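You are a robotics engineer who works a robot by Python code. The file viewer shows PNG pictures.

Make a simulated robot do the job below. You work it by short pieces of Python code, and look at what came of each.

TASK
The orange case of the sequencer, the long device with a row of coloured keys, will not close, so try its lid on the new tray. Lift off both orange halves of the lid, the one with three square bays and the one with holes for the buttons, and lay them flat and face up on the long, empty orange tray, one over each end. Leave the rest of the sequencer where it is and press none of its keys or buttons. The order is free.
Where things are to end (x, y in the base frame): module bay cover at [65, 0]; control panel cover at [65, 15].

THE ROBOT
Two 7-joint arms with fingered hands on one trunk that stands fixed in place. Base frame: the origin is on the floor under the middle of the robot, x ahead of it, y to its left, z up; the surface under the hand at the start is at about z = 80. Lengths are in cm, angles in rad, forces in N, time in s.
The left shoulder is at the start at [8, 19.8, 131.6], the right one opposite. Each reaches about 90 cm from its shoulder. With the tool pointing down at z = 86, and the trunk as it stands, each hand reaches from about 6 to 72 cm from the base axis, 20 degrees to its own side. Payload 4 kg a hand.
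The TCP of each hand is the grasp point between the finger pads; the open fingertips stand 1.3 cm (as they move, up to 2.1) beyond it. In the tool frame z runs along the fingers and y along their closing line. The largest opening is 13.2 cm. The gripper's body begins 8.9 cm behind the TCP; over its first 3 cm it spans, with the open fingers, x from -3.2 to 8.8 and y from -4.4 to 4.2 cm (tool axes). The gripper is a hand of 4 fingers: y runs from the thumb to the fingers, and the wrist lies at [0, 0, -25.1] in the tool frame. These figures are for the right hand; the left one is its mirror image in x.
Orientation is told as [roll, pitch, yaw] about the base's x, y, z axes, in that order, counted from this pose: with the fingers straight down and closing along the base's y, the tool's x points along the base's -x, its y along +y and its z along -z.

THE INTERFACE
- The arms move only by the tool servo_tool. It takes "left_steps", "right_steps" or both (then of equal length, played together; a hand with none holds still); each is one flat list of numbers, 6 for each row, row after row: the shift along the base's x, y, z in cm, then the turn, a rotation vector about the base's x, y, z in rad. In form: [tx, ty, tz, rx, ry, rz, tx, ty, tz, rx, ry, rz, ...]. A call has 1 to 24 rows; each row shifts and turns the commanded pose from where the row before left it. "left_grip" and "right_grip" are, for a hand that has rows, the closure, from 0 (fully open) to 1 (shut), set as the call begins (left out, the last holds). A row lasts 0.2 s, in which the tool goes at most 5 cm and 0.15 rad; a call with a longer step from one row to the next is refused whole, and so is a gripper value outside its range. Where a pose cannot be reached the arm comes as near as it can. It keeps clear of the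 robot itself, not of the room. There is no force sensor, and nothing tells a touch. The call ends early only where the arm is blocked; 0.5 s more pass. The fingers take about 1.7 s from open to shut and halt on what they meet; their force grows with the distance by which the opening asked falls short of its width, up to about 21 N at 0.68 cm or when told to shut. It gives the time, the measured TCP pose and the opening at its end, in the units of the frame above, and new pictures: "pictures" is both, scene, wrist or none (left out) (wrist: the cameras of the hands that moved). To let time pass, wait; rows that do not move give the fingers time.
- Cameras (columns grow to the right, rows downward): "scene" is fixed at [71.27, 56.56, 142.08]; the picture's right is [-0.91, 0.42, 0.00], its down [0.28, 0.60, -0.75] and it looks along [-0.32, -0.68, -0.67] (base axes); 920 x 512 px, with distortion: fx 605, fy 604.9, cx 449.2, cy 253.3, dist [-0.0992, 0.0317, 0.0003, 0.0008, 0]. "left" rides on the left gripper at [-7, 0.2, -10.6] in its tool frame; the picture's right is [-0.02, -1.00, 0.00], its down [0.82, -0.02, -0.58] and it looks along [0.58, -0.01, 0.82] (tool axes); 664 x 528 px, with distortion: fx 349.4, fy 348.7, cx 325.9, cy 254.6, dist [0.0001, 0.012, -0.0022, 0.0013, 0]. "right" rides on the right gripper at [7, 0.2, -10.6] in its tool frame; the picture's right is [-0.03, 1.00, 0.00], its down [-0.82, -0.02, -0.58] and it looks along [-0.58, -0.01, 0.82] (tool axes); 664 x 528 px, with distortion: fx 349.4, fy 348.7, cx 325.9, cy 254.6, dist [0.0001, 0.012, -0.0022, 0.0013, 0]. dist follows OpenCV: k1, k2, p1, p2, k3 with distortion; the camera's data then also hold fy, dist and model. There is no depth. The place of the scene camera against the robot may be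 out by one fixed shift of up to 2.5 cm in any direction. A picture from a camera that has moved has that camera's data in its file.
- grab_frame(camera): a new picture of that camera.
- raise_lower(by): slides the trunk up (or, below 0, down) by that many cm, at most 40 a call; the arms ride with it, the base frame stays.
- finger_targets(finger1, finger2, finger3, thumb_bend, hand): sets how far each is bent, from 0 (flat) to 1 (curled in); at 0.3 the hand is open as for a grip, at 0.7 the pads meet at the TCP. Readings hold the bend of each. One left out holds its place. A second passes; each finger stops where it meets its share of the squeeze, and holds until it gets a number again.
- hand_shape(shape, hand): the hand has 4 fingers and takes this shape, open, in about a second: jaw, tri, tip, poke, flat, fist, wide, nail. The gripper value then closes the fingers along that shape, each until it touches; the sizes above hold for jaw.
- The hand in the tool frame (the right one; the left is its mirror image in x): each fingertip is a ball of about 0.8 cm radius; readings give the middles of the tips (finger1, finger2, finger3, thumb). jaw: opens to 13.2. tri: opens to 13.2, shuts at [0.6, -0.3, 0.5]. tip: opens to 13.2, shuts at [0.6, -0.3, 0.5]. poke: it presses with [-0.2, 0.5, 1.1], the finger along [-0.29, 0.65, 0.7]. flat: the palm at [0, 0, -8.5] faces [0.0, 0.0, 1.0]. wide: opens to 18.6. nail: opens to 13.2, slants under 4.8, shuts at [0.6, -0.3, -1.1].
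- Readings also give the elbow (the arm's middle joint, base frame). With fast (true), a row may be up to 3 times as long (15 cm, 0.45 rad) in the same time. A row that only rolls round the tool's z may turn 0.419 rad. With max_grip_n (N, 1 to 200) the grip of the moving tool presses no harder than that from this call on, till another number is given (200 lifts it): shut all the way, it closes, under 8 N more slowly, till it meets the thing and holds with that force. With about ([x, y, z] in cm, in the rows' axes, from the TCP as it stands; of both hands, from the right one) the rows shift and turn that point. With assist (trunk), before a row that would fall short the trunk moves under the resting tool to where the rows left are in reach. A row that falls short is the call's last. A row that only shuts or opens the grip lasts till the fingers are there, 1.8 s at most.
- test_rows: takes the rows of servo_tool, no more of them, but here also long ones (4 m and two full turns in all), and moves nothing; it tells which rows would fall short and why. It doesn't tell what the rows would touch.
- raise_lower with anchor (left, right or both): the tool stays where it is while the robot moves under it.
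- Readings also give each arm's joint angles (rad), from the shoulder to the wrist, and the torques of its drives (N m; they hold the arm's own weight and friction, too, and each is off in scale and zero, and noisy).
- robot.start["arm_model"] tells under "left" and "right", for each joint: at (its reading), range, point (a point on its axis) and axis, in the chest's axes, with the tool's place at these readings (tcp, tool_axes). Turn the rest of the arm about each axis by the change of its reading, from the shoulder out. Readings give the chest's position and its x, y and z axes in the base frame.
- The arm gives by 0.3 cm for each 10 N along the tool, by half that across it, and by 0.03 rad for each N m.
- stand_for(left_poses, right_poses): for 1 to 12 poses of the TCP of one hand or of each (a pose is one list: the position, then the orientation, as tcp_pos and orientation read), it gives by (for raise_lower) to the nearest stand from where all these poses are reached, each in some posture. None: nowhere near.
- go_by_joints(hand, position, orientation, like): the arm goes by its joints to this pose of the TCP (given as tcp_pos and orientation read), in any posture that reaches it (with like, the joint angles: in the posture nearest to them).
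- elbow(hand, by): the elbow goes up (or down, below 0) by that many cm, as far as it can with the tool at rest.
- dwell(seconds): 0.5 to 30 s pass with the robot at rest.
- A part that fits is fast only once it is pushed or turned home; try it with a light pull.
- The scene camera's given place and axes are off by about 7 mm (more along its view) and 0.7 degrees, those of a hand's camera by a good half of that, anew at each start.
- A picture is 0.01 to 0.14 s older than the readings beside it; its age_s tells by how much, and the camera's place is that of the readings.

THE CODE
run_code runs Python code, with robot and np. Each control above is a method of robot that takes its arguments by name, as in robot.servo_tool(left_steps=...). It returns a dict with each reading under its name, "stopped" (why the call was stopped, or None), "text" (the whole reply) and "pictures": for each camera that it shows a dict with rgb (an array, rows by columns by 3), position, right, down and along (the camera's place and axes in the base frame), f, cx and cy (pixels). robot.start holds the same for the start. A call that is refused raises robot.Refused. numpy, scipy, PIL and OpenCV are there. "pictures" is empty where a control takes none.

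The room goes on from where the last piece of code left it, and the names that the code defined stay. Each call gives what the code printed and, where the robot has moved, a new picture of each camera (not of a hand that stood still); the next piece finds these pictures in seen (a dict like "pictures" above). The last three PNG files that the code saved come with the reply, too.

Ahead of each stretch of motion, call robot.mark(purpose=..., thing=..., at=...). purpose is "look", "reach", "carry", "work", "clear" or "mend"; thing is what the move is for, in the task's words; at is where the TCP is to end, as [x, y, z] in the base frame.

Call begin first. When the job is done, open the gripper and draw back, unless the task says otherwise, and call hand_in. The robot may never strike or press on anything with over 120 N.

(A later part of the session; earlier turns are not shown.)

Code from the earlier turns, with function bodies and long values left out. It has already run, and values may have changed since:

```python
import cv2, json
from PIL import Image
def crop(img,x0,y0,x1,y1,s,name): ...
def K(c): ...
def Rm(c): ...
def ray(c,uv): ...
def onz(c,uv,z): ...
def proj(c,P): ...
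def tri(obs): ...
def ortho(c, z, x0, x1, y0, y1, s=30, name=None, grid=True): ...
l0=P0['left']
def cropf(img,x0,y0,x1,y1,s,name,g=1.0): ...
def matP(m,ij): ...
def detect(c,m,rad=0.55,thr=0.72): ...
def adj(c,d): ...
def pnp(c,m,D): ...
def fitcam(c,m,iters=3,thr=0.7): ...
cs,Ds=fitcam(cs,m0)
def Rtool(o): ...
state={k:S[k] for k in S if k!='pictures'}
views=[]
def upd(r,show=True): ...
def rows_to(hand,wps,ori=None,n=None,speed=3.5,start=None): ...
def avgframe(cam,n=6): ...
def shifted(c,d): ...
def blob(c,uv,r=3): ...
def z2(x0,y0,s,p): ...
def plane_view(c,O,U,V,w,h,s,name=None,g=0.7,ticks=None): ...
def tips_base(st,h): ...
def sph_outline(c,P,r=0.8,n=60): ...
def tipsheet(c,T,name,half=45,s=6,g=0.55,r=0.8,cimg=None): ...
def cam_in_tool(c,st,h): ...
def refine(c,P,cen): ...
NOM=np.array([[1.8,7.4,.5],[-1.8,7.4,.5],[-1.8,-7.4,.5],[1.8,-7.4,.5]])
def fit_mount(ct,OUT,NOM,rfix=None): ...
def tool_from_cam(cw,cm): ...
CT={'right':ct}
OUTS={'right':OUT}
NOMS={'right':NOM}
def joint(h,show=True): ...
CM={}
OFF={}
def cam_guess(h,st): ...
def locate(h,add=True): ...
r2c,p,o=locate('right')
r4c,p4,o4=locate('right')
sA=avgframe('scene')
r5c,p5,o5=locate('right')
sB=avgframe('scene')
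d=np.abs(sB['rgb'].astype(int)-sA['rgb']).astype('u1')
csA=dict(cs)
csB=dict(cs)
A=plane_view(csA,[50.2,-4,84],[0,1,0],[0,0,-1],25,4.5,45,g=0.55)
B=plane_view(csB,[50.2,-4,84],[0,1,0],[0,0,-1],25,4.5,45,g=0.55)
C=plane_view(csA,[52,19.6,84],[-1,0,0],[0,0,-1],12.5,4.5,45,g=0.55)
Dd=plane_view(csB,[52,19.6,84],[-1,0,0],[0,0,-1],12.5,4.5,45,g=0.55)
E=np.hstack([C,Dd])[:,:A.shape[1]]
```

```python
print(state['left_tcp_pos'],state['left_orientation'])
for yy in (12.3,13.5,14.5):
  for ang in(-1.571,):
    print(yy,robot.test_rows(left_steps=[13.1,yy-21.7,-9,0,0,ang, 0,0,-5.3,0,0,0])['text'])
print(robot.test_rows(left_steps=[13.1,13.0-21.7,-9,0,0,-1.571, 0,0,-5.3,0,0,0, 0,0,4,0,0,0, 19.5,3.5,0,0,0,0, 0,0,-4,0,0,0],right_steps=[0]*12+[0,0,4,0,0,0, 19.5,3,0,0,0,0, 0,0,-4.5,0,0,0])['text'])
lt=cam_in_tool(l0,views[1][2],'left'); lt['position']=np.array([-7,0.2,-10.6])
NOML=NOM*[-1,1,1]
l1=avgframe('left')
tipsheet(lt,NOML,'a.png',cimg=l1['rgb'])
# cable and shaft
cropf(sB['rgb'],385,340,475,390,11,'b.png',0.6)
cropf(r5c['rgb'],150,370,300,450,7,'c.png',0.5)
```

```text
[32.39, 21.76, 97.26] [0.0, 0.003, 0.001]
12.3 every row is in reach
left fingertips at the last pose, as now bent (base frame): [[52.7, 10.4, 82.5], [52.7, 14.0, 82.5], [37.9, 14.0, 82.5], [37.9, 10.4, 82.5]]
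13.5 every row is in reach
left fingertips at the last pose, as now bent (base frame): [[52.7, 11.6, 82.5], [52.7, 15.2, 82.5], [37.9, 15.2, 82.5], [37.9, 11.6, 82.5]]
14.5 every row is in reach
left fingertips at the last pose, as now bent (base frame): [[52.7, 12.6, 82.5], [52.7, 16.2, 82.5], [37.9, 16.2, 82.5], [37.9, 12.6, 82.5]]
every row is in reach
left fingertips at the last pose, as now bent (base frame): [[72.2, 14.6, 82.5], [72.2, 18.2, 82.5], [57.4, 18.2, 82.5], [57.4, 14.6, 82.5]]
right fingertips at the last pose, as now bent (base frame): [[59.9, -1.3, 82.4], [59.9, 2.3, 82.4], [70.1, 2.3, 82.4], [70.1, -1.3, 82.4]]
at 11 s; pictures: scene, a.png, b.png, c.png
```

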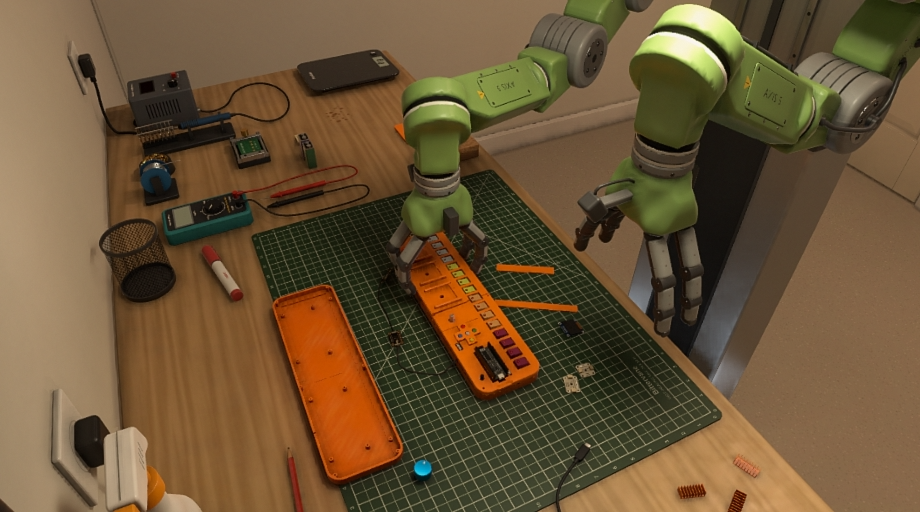

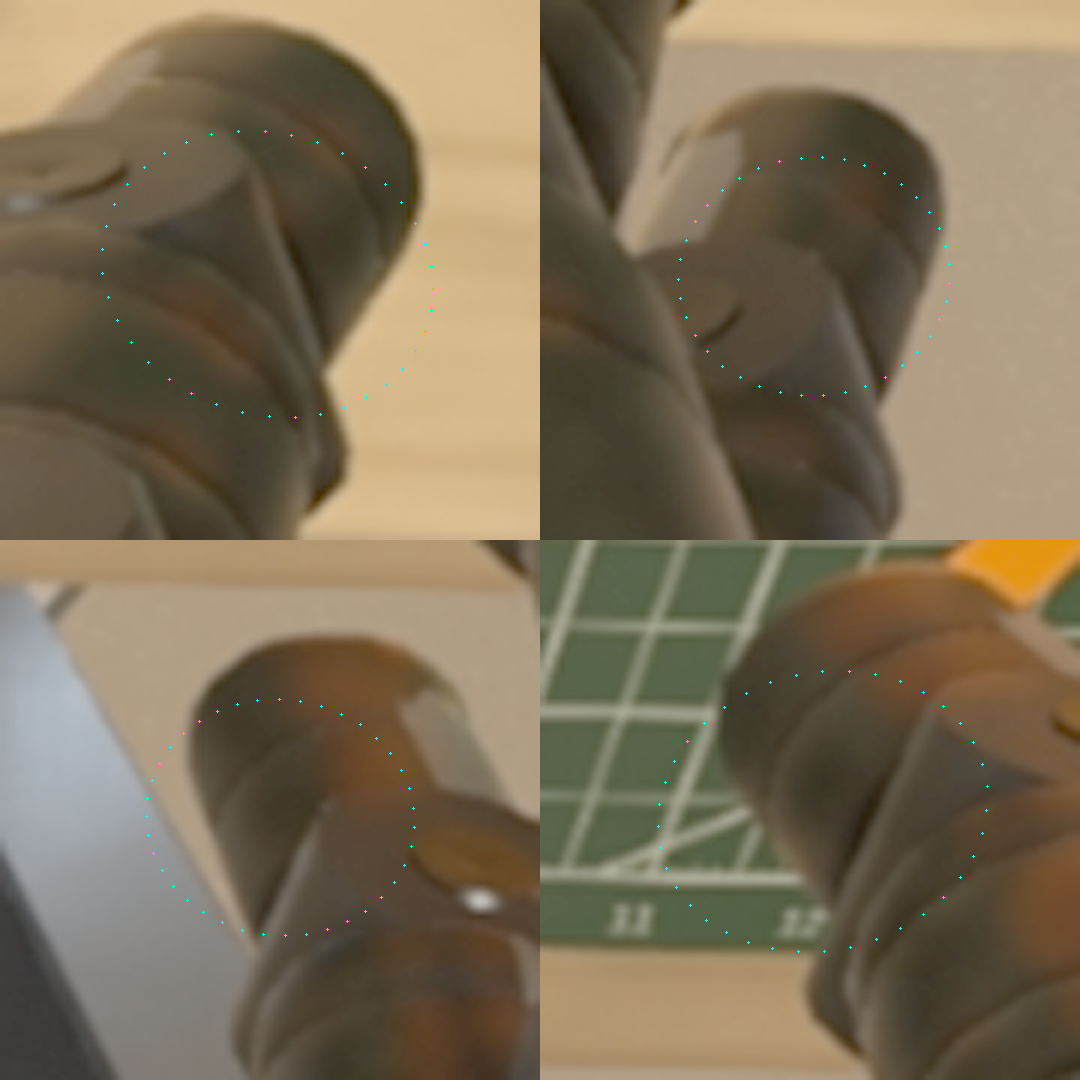

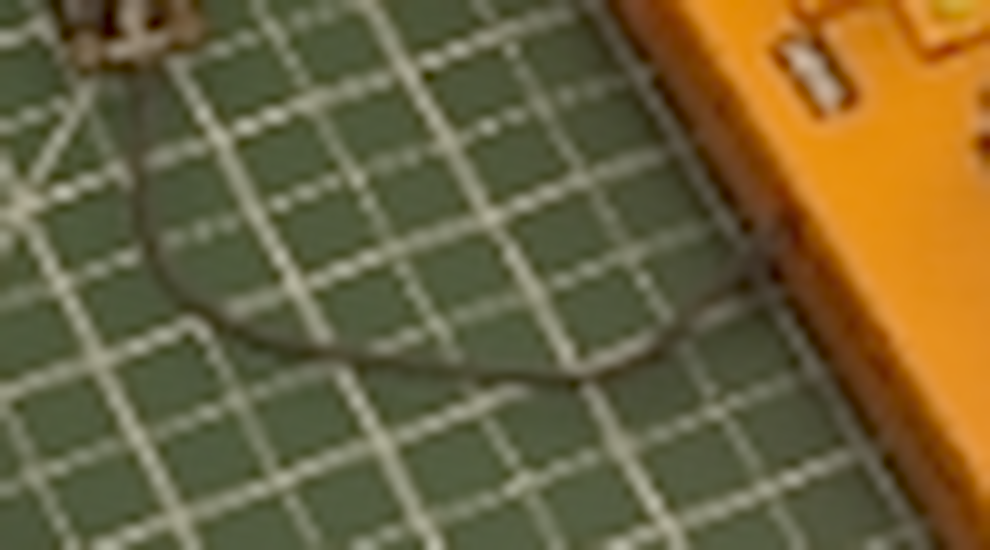

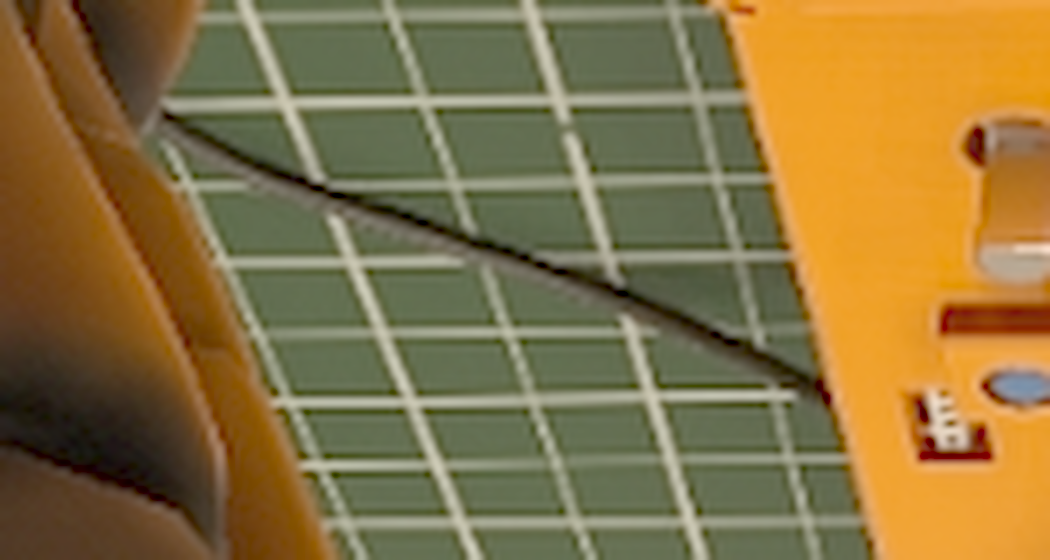

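```python
ptsL={0:[(140,35),(210,15),(290,27),(360,65),(408,120),(422,185),(410,230)],
1:[(690,130),(740,100),(805,88),(875,102),(925,145),(944,205)],
2:[(192,775),(192,720),(225,670),(280,640),(350,635),(415,657),(455,693)],
3:[(722,750),(722,685),(755,630),(820,585),(890,563),(950,568),(1000,592)]}
OL={}
for k in ptsL:
    u=proj(lt,NOML[k])[0]; x0,y0=int(u[0])-45,int(u[1])-45
    OL[k]=np.array([z2(x0,y0,6,(p[0]-540*(k%2),p[1]-540*(k//2))) for p in ptsL[k]])
CT['left']=lt;OUTS['left']=OL;NOMS['left']=NOML
CM['left'],OFF['left']=joint('left')
CM['right'],OFF['right']=joint('right')
rows=rows_to('left',[[41,21.5,97],[45.4,16,93],[45.4,13.2,86.5]],None,n=16)
w=np.sin(np.linspace(0.25,np.pi-0.1,14))**0.6; w=np.r_[w/w.sum(),0,0]
rows[:,5]=-np.pi/2*w; print(np.abs(rows[:,5]).max())
print(robot.test_rows(left_steps=rows.ravel().tolist())['text'])
robot.mark(purpose='reach',thing='control panel cover',at=[45.4,13.2,86.5])
r=upd(robot.servo_tool(left_steps=rows.ravel().tolist(),left_grip=0.22,pictures='both'))
l2c,pl,ol=locate('left')
CM['left'],OFF['left']=joint('left')
r6c,p6,o6=locate('right')
```

```text
mount [-2.057e-01  4.553e-01  3.893e-01  1.400e-03 -4.600e-03  2.000e-04
  8.085e-01] mat-base [ 2.978e-01  1.732e-01 -1.230e-01  2.000e-04] cost 7.1
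mount [-0.4378  0.0883  0.1632 -0.0018  0.0092 -0.005   0.8218] mat-base [ 0.2933  0.1469 -0.0876 -0.0019] cost 16.6
0.14791753911510755
every row is in reach
left fingertips at the last pose, as now bent (base frame): [[52.6, 11.2, 86.0], [52.6, 14.8, 86.0], [37.8, 14.8, 86.0], [37.8, 11.2, 86.0]]
t: 14.6
left_tcp_pos: [45.16, 12.89, 86.49]
left_orientation: [0.001, 0.001, -1.571]
left_width: 9.92
left_shape: jaw
left_bend: [0.39, 0.39, 0.39, 0.41]
left_fingertips: [[-1.81, 5.94, 0.53], [1.76, 5.87, 0.47], [1.77, -5.86, 0.56], [-1.79, -5.9, 0.53]]
left_joint angles: [-0.183, -0.367, 1.066, 1.201, 0.934, -2.436, 1.119]
left_joint torques: [-1.32, 8.06, 11.15, 6.87, -0.04, 0.0, 0.14]
left_elbow: [15.23, 17.97, 105.4]
right_tcp_pos: [45.43, -2.58, 83.3]
right_orientation: [-0.001, 0.008, 1.572]
right_width: 8.5
right_shape: jaw
right_bend: [0.45, 0.44, 0.44, 0.44]
right_fingertips: [[1.77, 4.98, 0.54], [-1.74, 4.99, 0.55], [-1.83, -5.12, 0.46], [1.8, -5.15, 0.48]]
right_joint angles: [-0.435, -0.286, 1.147, 0.871, 2.389, 2.147, -0.312]
right_joint torques: [1.3, 10.4, 12.09, 8.57, -0.12, 0.03, 0.17]
right_elbow: [17.59, -15.51, 107.37]
left joints allow a turn about the tool's z of: [4.363, -2.094]
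trunk travel left (down, up): [-72.0, 12.0]
chest position: [0.4, 0.13, 131.46]
chest axes: [[1.0, 0.0, -0.0018], [0.0, 1.0, -0.0002], [0.0018, 0.0002, 1.0]]
249 med 0.09 dpos [ 0.07 -0.    0.15] drot [0.0033 0.0008 0.0017]
tcp(mat) [45.51 13.1  86.54] [ 2.0000e-04  4.3000e-03 -1.5695e+00] diff [0.35 0.21 0.05] [-0.0008  0.0033  0.0015]
tips [[51.45, 11.3, 86.0], [51.38, 14.87, 86.08], [39.65, 14.86, 85.99], [39.61, 11.3, 86.0]]
mount [-2.113e-01  4.361e-01  3.887e-01  2.900e-03 -4.900e-03  1.000e-04
  8.083e-01] mat-base [ 0.3321  0.2027 -0.0352 -0.0007] cost 9.3
184 med 0.12 dpos [ 0.05 -0.01  0.01] drot [ 0.0009 -0.0004 -0.0007]
tcp(mat) [45.8  -2.45 83.23] [-1.4000e-03  7.1000e-03  1.5733e+00] diff [ 0.37  0.13 -0.07] [-0.0004 -0.0009  0.0013]
tips [[40.82, -4.24, 82.7], [40.8, -0.73, 82.66], [50.91, -0.61, 82.77], [50.95, -4.24, 82.77]]
at 15 s; pictures: scene, left
```

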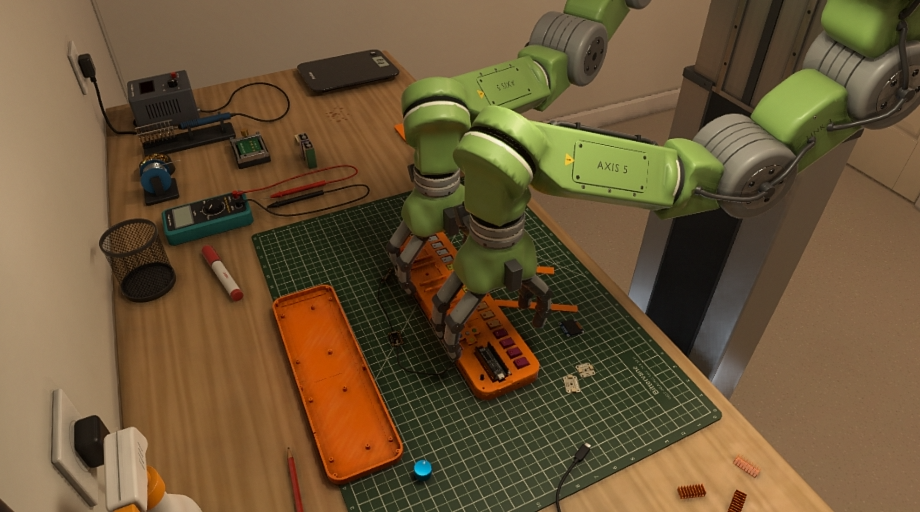

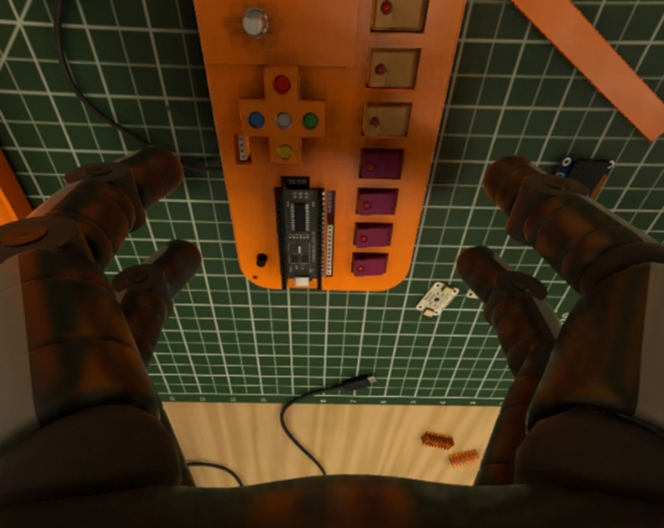

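```python
from scipy.ndimage import map_coordinates as mc
def edge_ray(c,P,dirv,span=0.6,ch=None):
    # strongest change of orangeness along dirv round P; gives the pixel
    t=np.arange(-span,span,0.01); Q=np.array(P)+t[:,None]*np.array(dirv)
    uv=proj(c,Q); im=c['rgb'].astype('f4'); g=im[...,0]-(0 if ch=='r' else 1)*im[...,2]
    v=mc(g,[uv[:,1],uv[:,0]],order=3,mode='nearest')
    from scipy.ndimage import gaussian_filter1d as gf
    d=-gf(v,4,order=1); k=d.argmax(); w=np.clip(d-0.5*d[k],0,None)*(np.abs(t-t[k])<0.2)
    return np.array(P)+(w*t).sum()/w.sum()*np.array(dirv),d[k]
def edge_xz(cams,x,y,z,sg):
    A=[];b=[]
    for c in cams:
        Q,_=edge_ray(c,[x,y,z],[sg,0,0],0.45); C=np.array(c['position']); k=(Q[0]-C[0])/(Q[2]-C[2])
        A.append([1,-k]);b.append(Q[0]-k*Q[2])
    return np.linalg.lstsq(np.array(A),np.array(b),rcond=None)[0]
for y in(7,9,11,15,17):
    print(y,'seated',edge_xz([csA,r2c],41.3,y,82.48,-1).round(2),edge_xz([csA,r2c],50.2,y,82.48,1).round(2),
      'now',edge_xz([csB,l2c],41.3,y,82.8,-1).round(2),edge_xz([csB,l2c],50.2,y,82.6,1).round(2),edge_xz([csB,r6c],41.3,y,82.8,-1).round(2),edge_xz([csB,r6c],50.2,y,82.6,1).round(2))
ortho(l2c,82.7,39,55,4,23,55,'a.png')
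tipsheet(l2c,pl+np.array(state['left_fingertips'])@Rtool(ol).T,'b.png')
```

```text
7 seated [41.27 82.46] [50.19 82.4 ] now [41.28 82.77] [50.28 82.6 ] [41.44 83.1 ] [50.28 82.59]
9 seated [41.3  82.55] [50.21 82.33] now [41.24 82.65] [50.28 82.5 ] [41.32 82.81] [50.27 82.48]
11 seated [41.33 82.62] [50.21 82.35] now [41.22 82.61] [50.24 82.47] [41.23 82.63] [50.24 82.45]
15 seated [41.32 82.59] [50.2  82.34] now [41.18 82.45] [50.2  82.29] [41.19 82.47] [50.19 82.28]
17 seated [41.27 82.45] [50.21 82.33] now [41.16 82.44] [50.17 82.22] [41.36 82.85] [50.17 82.21]
at 15 s; pictures: a.png, b.png
```

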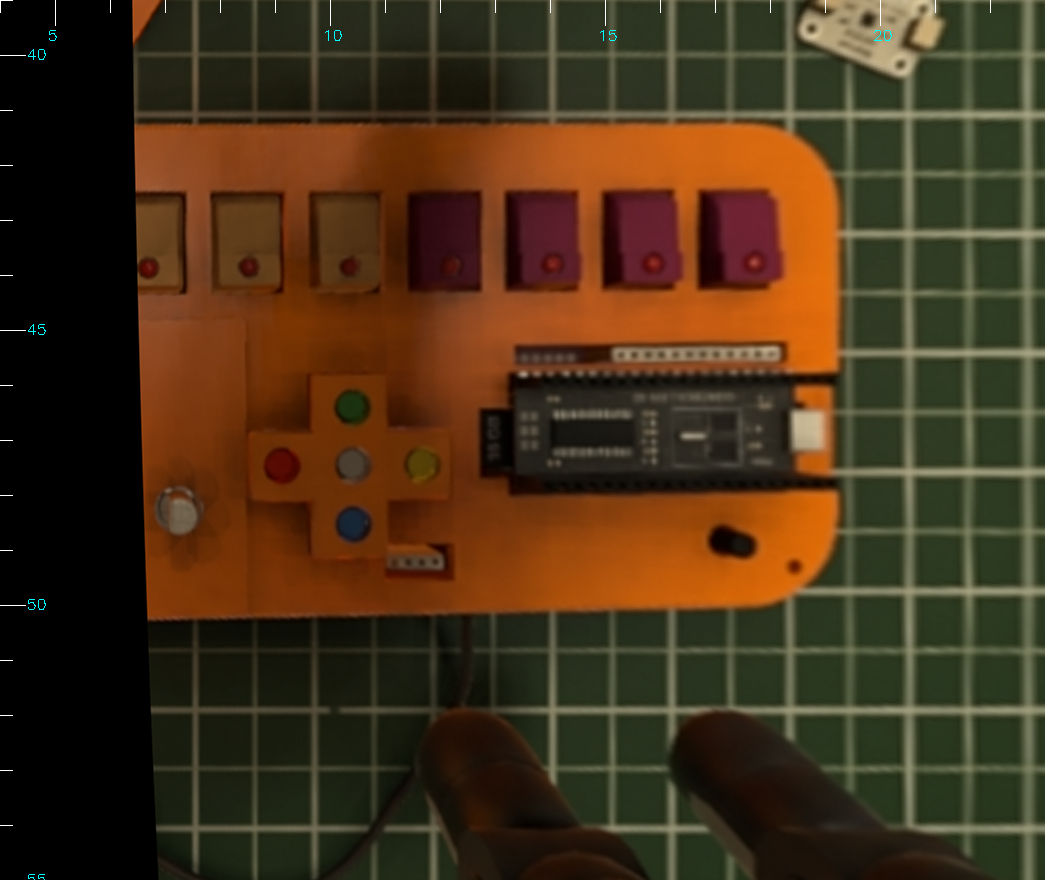

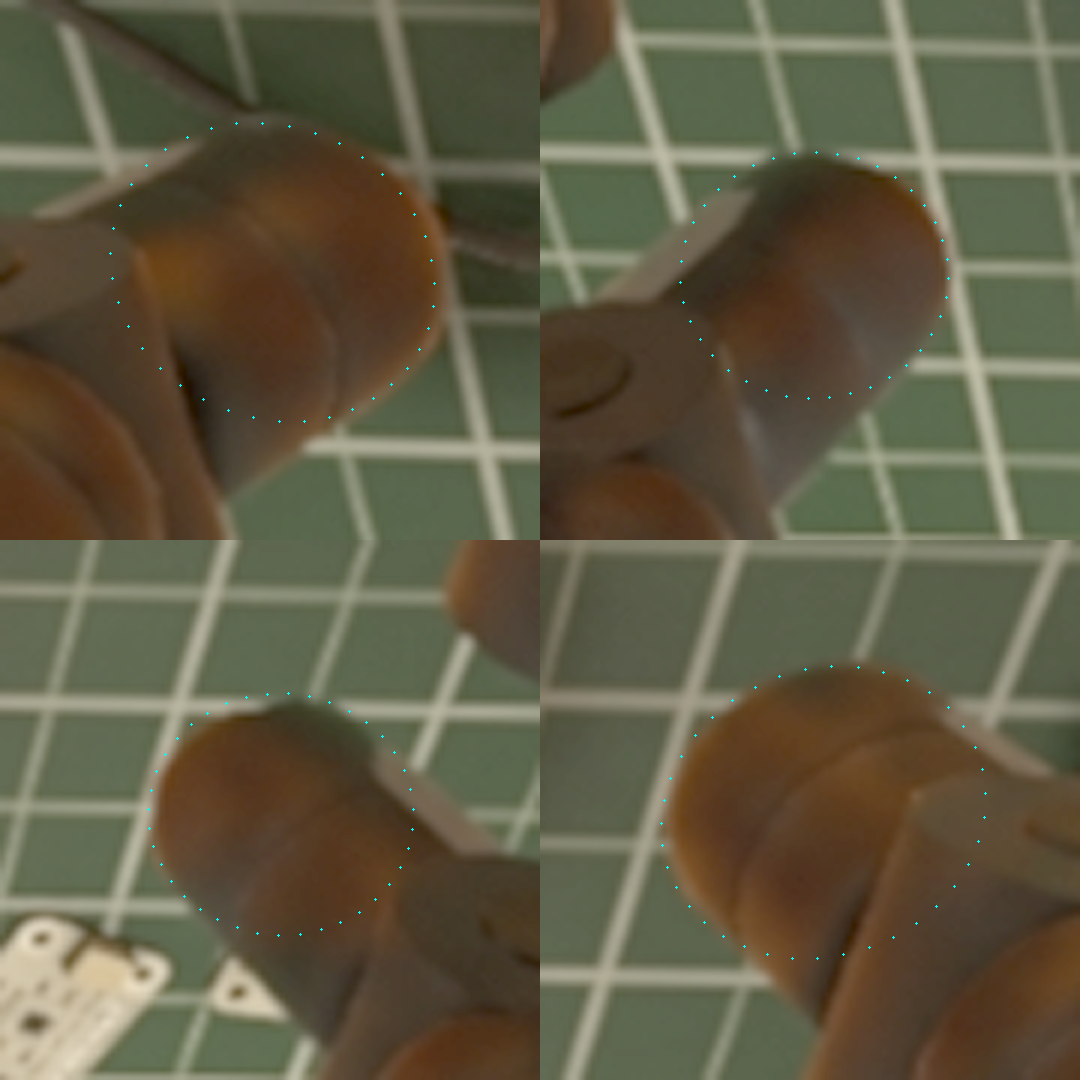

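```python
w=np.array([0.2,0.33,0.27,0.14,0.06]); wl=np.array([0.45,0.4,0.15,0,0])
rows=np.c_[wl*0.2,wl*-0.15,w*-3.72,wl*-0.035,wl*0,wl*0.005]
robot.mark(purpose='reach',thing='control panel cover',at=[45.4,12.75,82.8])
r=upd(robot.servo_tool(left_steps=rows.ravel().tolist(),pictures='both'),False)
for k in('stopped','left_tcp_pos','left_orientation','left_width','right_tcp_pos'):print(k,state[k])
l3c,pl,ol=locate('left')
ortho(l3c,82.55,39,55,4,23,55,'a.png');
```

```text
stopped None
left_tcp_pos [45.27, 12.94, 82.76]
left_orientation [0.0, -0.034, -1.564]
left_width 9.92
right_tcp_pos [45.43, -2.58, 83.31]
172 med 0.094 dpos [ 0.07 -0.13  0.08] drot [ 0.0003 -0.0004  0.0009]
tcp(mat) [45.67 13.01 82.81] [ 4.0000e-04 -3.3700e-02 -1.5624e+00] diff [0.4  0.07 0.05] [0.0004 0.0003 0.0016]
tips [[51.62, 11.23, 82.35], [51.52, 14.8, 82.29], [39.79, 14.71, 82.19], [39.78, 11.15, 82.34]]
at 16 s; pictures: scene, left, a.png
```

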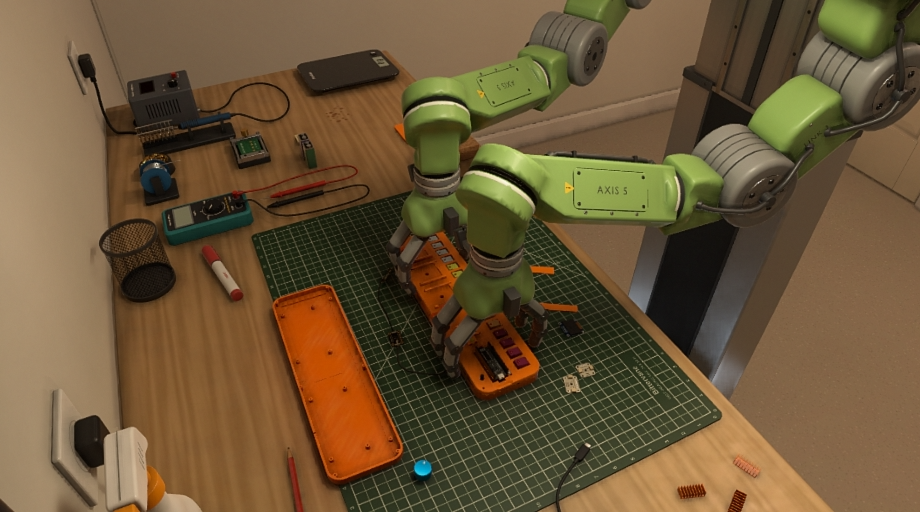

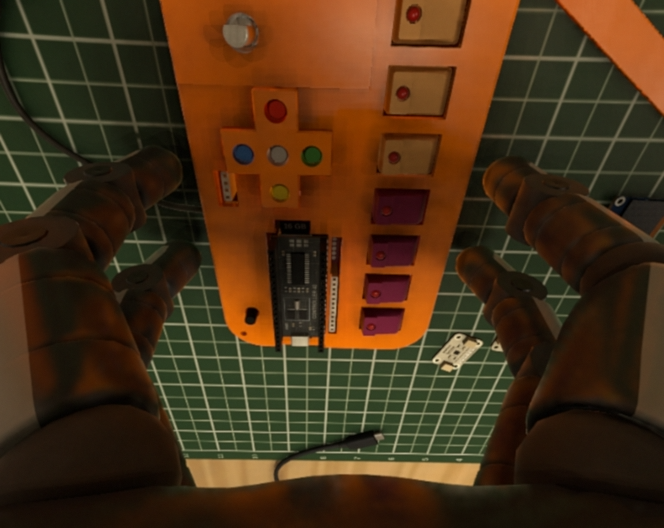

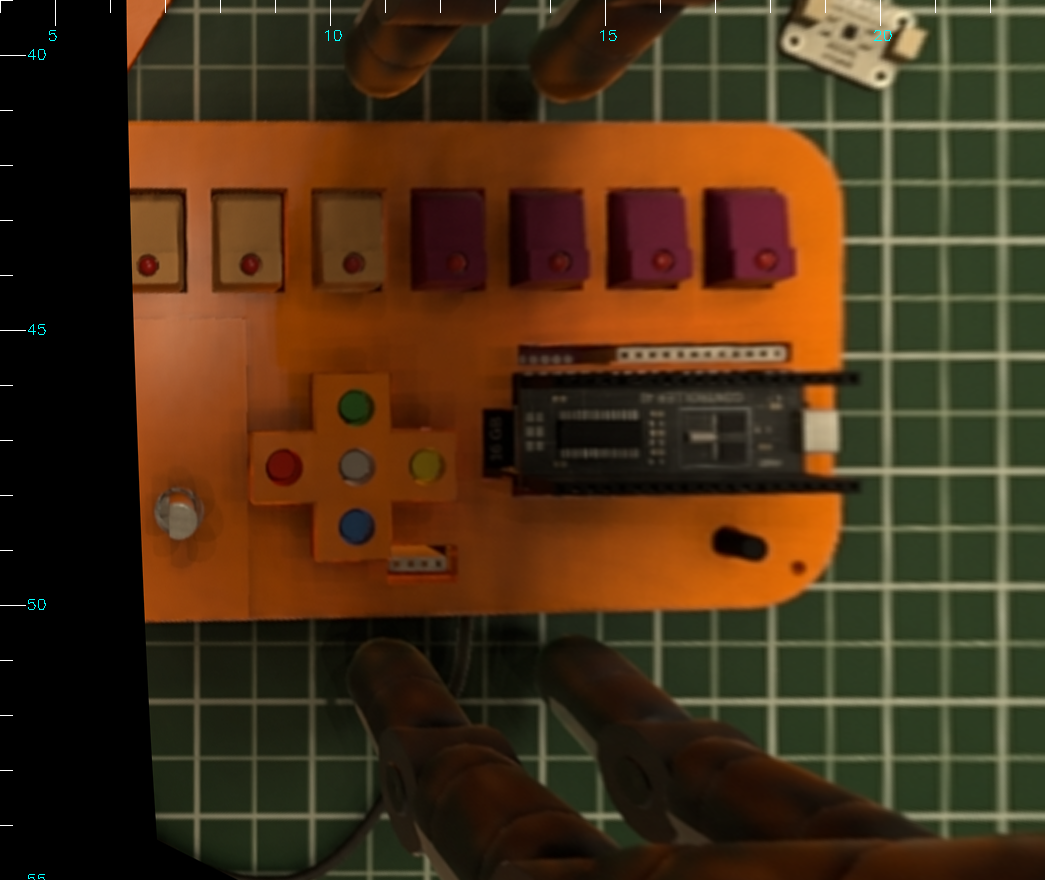

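```python
robot.mark(purpose='reach',thing='control panel cover',at=[45.3,12.9,82.8])
r=upd(robot.servo_tool(left_steps=[0]*6,left_grip=1,max_grip_n=8,pictures='both'),False)
for k in('stopped','left_tcp_pos','left_orientation','left_width','left_fingertips','right_tcp_pos','right_width'):print(k,state[k])
l4c,pl4,ol4=locate('left')
ortho(l4c,82.55,39,55,4,23,55,'a.png');
r7c,p7,o7=locate('right')
sC=avgframe('scene')
print('shaft top',tri([(csA,z2(420,280,11,(368,380))),(r2c,z2(255,290,6,(264,583)))]))
print('header',tri([(csA,z2(430,310,9,(525,295))),(l3c,(324,234))]))
```

```text
stopped None
left_tcp_pos [45.3, 12.95, 82.76]
left_orientation [0.002, -0.034, -1.564]
left_width 8.56
left_fingertips [[-1.83, 5.0, 0.52], [1.81, 4.97, 0.49], [1.79, -5.2, 0.46], [-1.86, -5.18, 0.53]]
right_tcp_pos [45.43, -2.58, 83.31]
right_width 8.5
165 med 0.092 dpos [ 0.08 -0.12  0.07] drot [0.0005 0.0011 0.0013]
tcp(mat) [45.69 13.03 82.8 ] [ 9.000e-04 -3.350e-02 -1.562e+00] diff [0.39 0.08 0.04] [-0.0011  0.0005  0.002 ]
tips [[50.7, 11.23, 82.34], [50.64, 14.87, 82.25], [40.47, 14.76, 82.27], [40.52, 11.11, 82.32]]
140 med 0.122 dpos [ 0.05 -0.01  0.01] drot [ 0.0012 -0.0004 -0.0008]
tcp(mat) [45.8  -2.45 83.24] [-1.4000e-03  6.8000e-03  1.5731e+00] diff [ 0.37  0.13 -0.07] [-0.0004 -0.0012  0.0011]
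tips [[40.82, -4.23, 82.7], [40.8, -0.72, 82.67], [50.89, -0.65, 82.72], [50.95, -4.24, 82.78]]
shaft top (array([48.08072671,  7.21477674, 83.72983904]), [array([-0.7,  0.2]), array([1.7, 0.5])])
header (array([45.83724338, 13.0843854 , 83.00016971]), [array([-0.6,  0.1]), array([2.2, 0.9])])
at 18 s; pictures: scene, left, a.png
```

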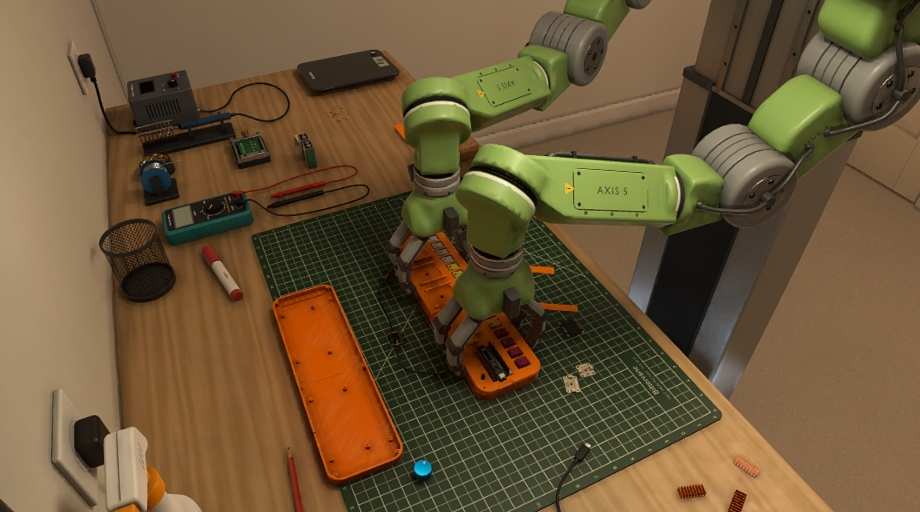

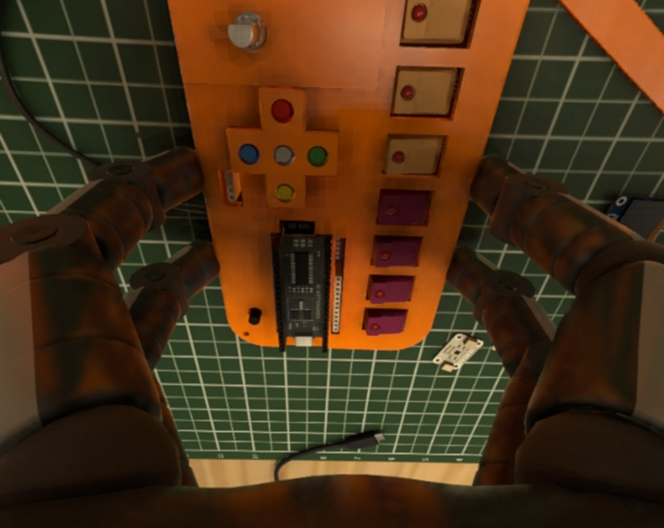

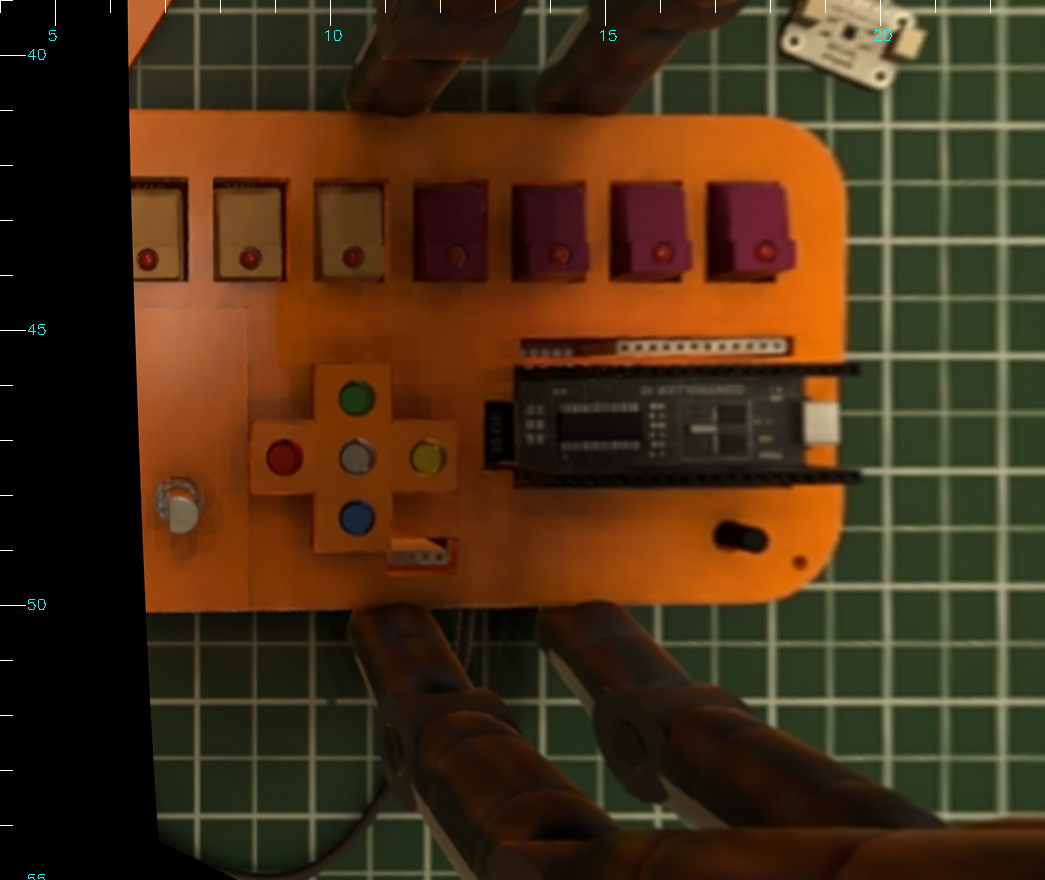

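```python
w=np.array([0.15,0.25,0.3,0.3]); wl=np.array([0.4,0.4,0.2,0])
L=np.c_[0*w,0*w,w*0.9+wl*0.28,wl*0.034,0*w,0*w]
Rr=np.c_[-0.12*wl,0*w,w*0.9,0*w,0*w,0*w]
robot.mark(purpose='carry',thing='module bay cover and control panel cover',at=[45.4,-2.6,84.2])
r=upd(robot.servo_tool(left_steps=L.ravel().tolist(),right_steps=Rr.ravel().tolist(),pictures='both'),False)
for k in('stopped','left_tcp_pos','left_orientation','left_width','right_tcp_pos','right_orientation','right_width'):print(k,state[k])
l5c,pl5,ol5=locate('left');r8c,p8,o8=locate('right')
sD=avgframe('scene')
cropf(sD['rgb'],400,270,560,410,6,'a.png',0.7)
d=np.abs(sD['rgb'].astype(int)-sC['rgb']).astype('u1')
cropf(np.clip(d*4.,0,255),400,270,560,410,6,'b.png',1)
```

```text
stopped None
left_tcp_pos [45.23, 13.01, 83.93]
left_orientation [0.003, -0.005, -1.571]
left_width 8.53
right_tcp_pos [45.22, -2.74, 84.22]
right_orientation [-0.004, 0.006, 1.57]
right_width 8.5
171 med 0.09 dpos [ 0.11 -0.18  0.1 ] drot [0.0014 0.0001 0.0007]
tcp(mat) [45.66 13.04 84.01] [ 0.0029 -0.0036 -1.5696] diff [0.43 0.03 0.08] [-0.0001  0.0014  0.0014]
tips [[50.52, 11.27, 83.54], [50.63, 14.86, 83.52], [40.46, 14.82, 83.52], [40.46, 11.26, 83.44]]
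159 med 0.109 dpos [0.06 0.15 0.05] drot [-0.0003  0.0021  0.001 ]
tcp(mat) [45.56 -2.46 84.18] [-0.0019  0.0063  1.5729] diff [ 0.34  0.28 -0.04] [0.0021 0.0003 0.0029]
tips [[40.59, -4.25, 83.64], [40.57, -0.74, 83.61], [50.66, -0.67, 83.67], [50.72, -4.26, 83.72]]
at 19 s; pictures: scene, right, left, a.png, b.png
```

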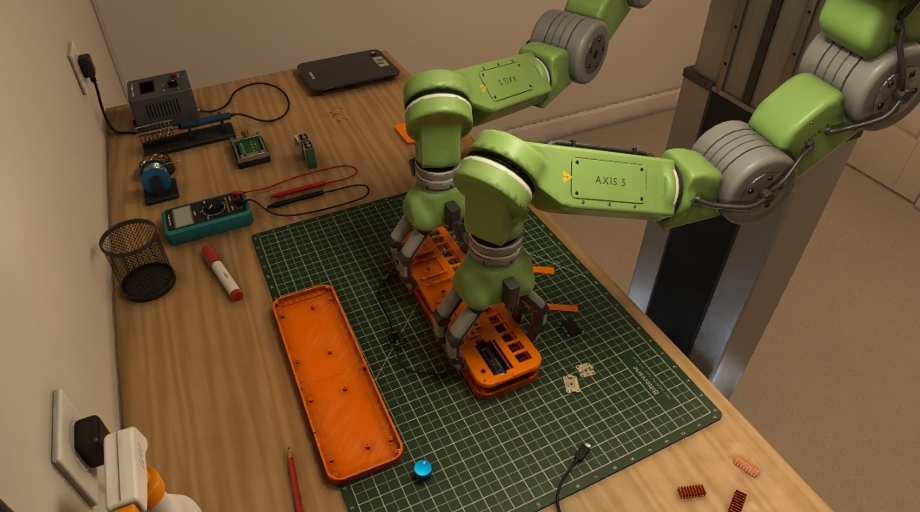

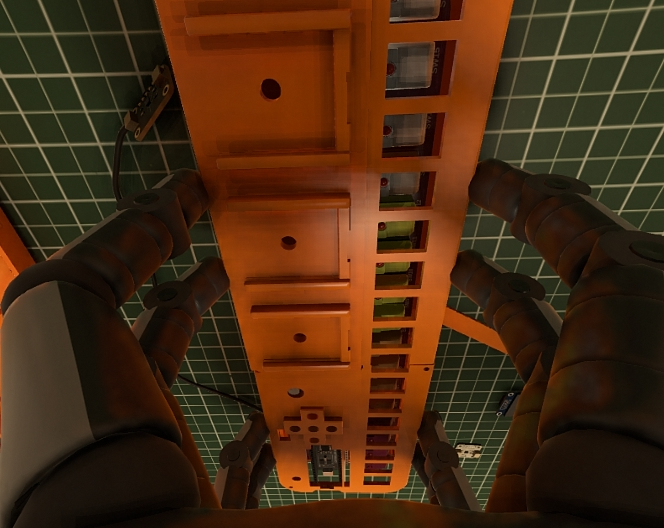

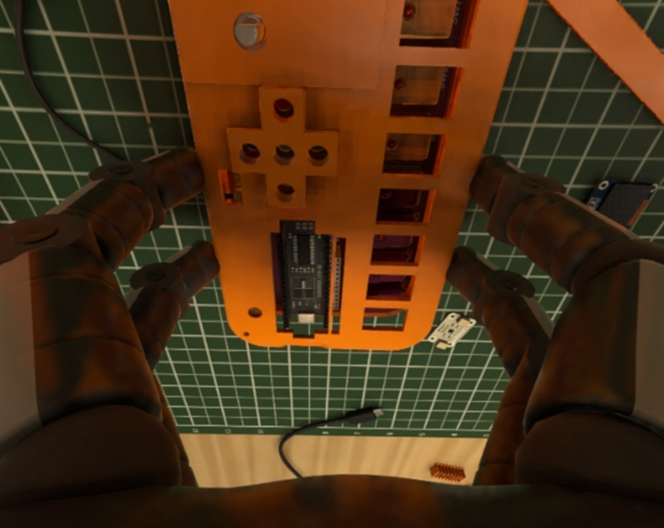

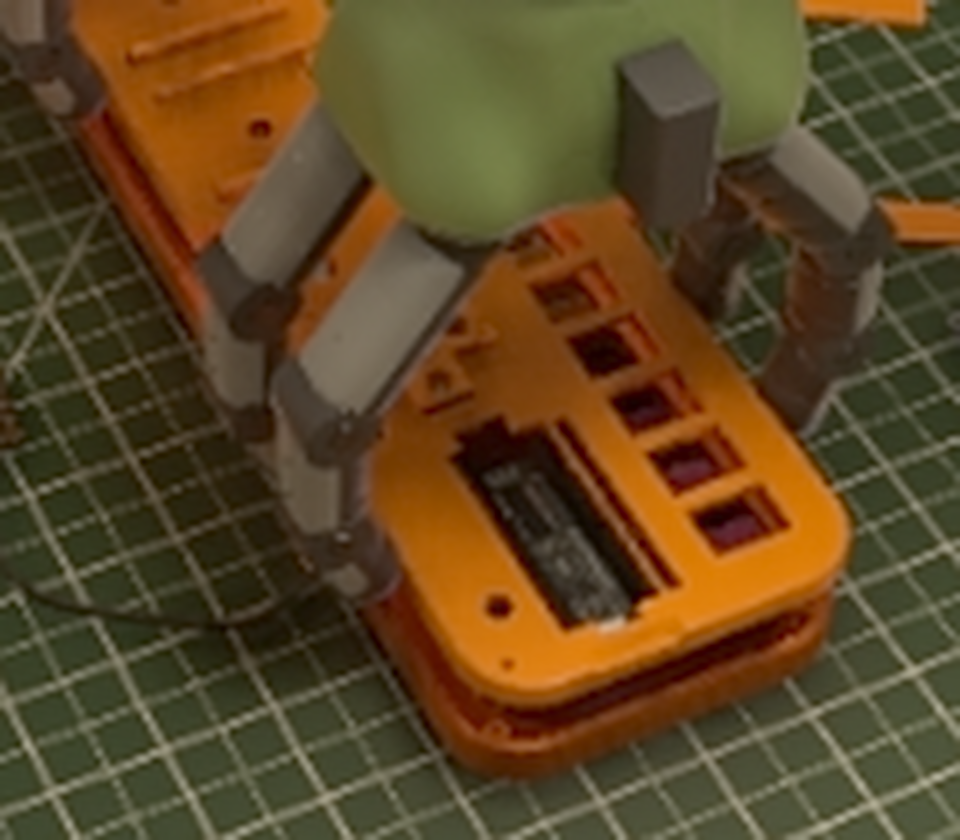

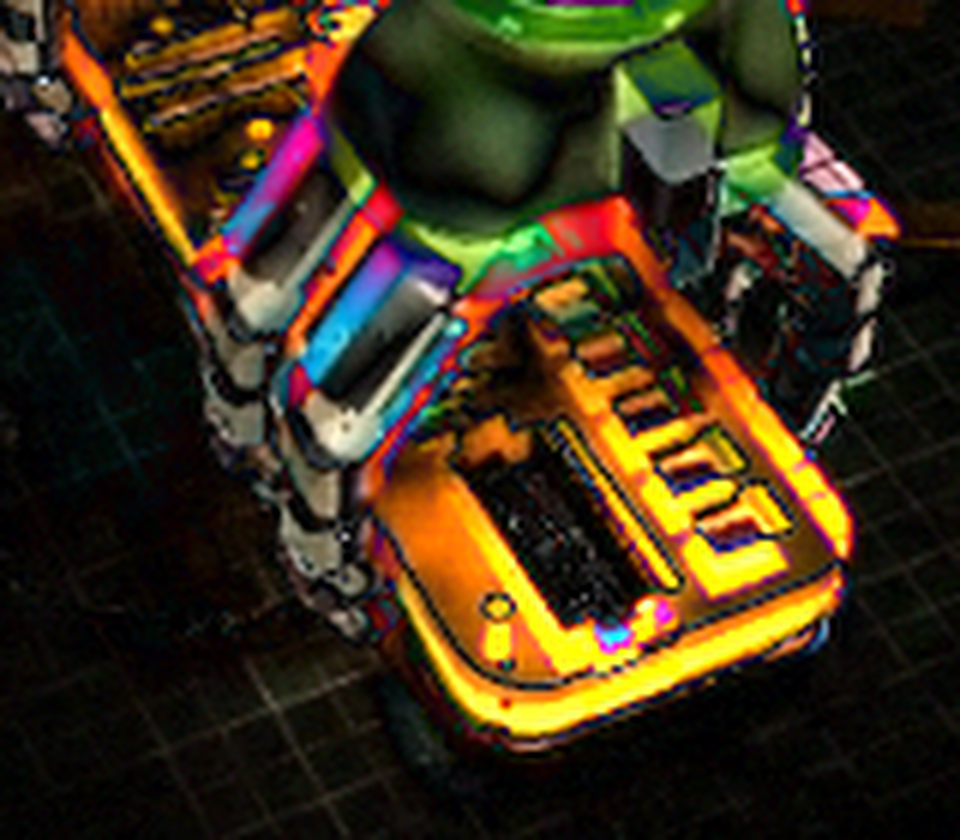

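```python
def path_rows(pts,n):
    from scipy.interpolate import make_interp_spline
    pts=np.array(pts,float); s=np.r_[0,np.cumsum(np.linalg.norm(np.diff(pts,axis=0),axis=1))]
    return pts,s
u=np.linspace(0,1,17)
sm=lambda a,b:(lambda t:3*t*t-2*t**3)(np.clip((u-a)/(b-a),0,1))
def carry(p_now,p_end,rot,side):
    d=np.array(p_end)-p_now; f=sm(0.18,0.9)
    X=np.outer(f,[d[0],d[1],0]); X[:,2]=3.3*sm(-0.0,0.33)+(d[2]-3.3)*sm(0.66,1.0)
    X[:,1]+=side*0.45*(sm(0.1,0.3)-sm(0.75,1.0))
    return np.c_[np.diff(X,axis=0),np.outer(np.diff(f),rot)],X
Rr,XR=carry(p8,[65.33,0.44,83.6],[0.003,0,-0.016],-1)
L,XL=carry(pl5,[65.84,16.5,83.55],[0.004,0,-0.011],1)
print(XR.round(2))
print(robot.test_rows(left_steps=L.ravel().tolist(),right_steps=Rr.ravel().tolist())['text'])
robot.mark(purpose='carry',thing='module bay cover and control panel cover',at=[65.0,0.3,83.7])
r=upd(robot.servo_tool(left_steps=L.ravel().tolist(),right_steps=Rr.ravel().tolist(),pictures='both'))
l6c,pl6,ol6=locate('left');r9c,p9,o9=locate('right')
sE=avgframe('scene')
```

```text
[[ 0.000e+00  0.000e+00  0.000e+00]
 [ 0.000e+00  0.000e+00  3.100e-01]
 [ 0.000e+00 -2.000e-02  1.060e+00]
 [ 1.000e-02 -1.800e-01  1.990e+00]
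 [ 5.200e-01 -3.000e-01  2.810e+00]
 [ 1.760e+00 -1.900e-01  3.270e+00]
 [ 3.560e+00  7.000e-02  3.300e+00]
 [ 5.780e+00  4.000e-01  3.300e+00]
 [ 8.240e+00  7.600e-01  3.300e+00]
 [ 1.081e+01  1.140e+00  3.300e+00]
 [ 1.332e+01  1.510e+00  3.300e+00]
 [ 1.562e+01  1.840e+00  3.230e+00]
 [ 1.755e+01  2.130e+00  2.630e+00]
 [ 1.896e+01  2.410e+00  1.660e+00]
 [ 1.970e+01  2.670e+00  6.100e-01]
 [ 1.977e+01  2.830e+00 -2.300e-01]
 [ 1.977e+01  2.900e+00 -5.800e-01]]
every row is in reach
left fingertips at the last pose, as now bent (base frame): [[70.5, 14.5, 83.0], [70.6, 18.1, 83.0], [60.4, 18.2, 83.0], [60.4, 14.6, 82.9]]
right fingertips at the last pose, as now bent (base frame): [[60.0, -1.3, 83.2], [60.1, 2.3, 83.2], [70.2, 2.1, 83.2], [70.2, -1.5, 83.2]]
t: 23.0
left_tcp_pos: [65.67, 16.38, 83.53]
left_orientation: [0.003, 0.0, -1.58]
left_width: 8.53
left_shape: jaw
left_bend: [0.45, 0.45, 0.43, 0.44]
left_fingertips: [[-1.78, 4.85, 0.49], [1.81, 4.97, 0.49], [1.79, -5.2, 0.46], [-1.77, -5.21, 0.56]]
left_joint angles: [-0.059, 0.648, 0.436, 0.494, 0.618, -1.915, 0.668]
left_joint torques: [-1.28, 19.27, 12.22, 6.59, -0.03, 0.08, 0.05]
left_elbow: [34.6, 18.45, 112.35]
right_tcp_pos: [65.18, 0.5, 83.62]
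right_orientation: [-0.004, -0.003, 1.554]
right_width: 8.49
right_shape: jaw
right_bend: [0.45, 0.44, 0.44, 0.44]
right_fingertips: [[1.77, 4.98, 0.54], [-1.74, 4.99, 0.55], [-1.79, -5.1, 0.51], [1.8, -5.15, 0.48]]
right_joint angles: [-0.34, 0.974, 0.223, 0.188, 2.646, 1.649, -0.14]
right_joint torques: [1.14, 21.37, 12.71, 7.99, -0.11, 0.01, 0.13]
right_elbow: [36.87, -9.41, 118.3]
left joints allow a turn about the tool's z of: [3.665, -2.443]
right joints allow a turn about the tool's z of: [3.142, -2.793]
trunk travel left (down, up): [-72.5, 11.5]
chest position: [0.58, -0.02, 130.43]
chest axes: [[1.0, 0.0, -0.0038], [0.0, 1.0, -0.0005], [0.0038, 0.0005, 1.0]]
72 med 0.09 dpos [-0.05 -0.08  0.09] drot [0.0003 0.0026 0.0024]
tcp(mat) [65.9  16.51 83.58] [ 4.000e-04  3.000e-04 -1.577e+00] diff [0.23 0.13 0.05] [-0.0026  0.0003  0.003 ]
tips [[70.74, 14.7, 83.1], [70.89, 18.29, 83.1], [60.72, 18.33, 83.12], [60.68, 14.77, 83.02]]
86 med 0.08 dpos [ 0.1  -0.02  0.08] drot [-0.001   0.0016  0.0011]
tcp(mat) [65.55  0.63 83.6 ] [-0.0024 -0.002   1.557 ] diff [ 0.37  0.13 -0.02] [0.0016 0.001  0.003 ]
tips [[60.55, -1.07, 83.05], [60.59, 2.44, 83.04], [70.68, 2.35, 83.11], [70.68, -1.24, 83.13]]
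at 23 s; pictures: scene, right, left
```

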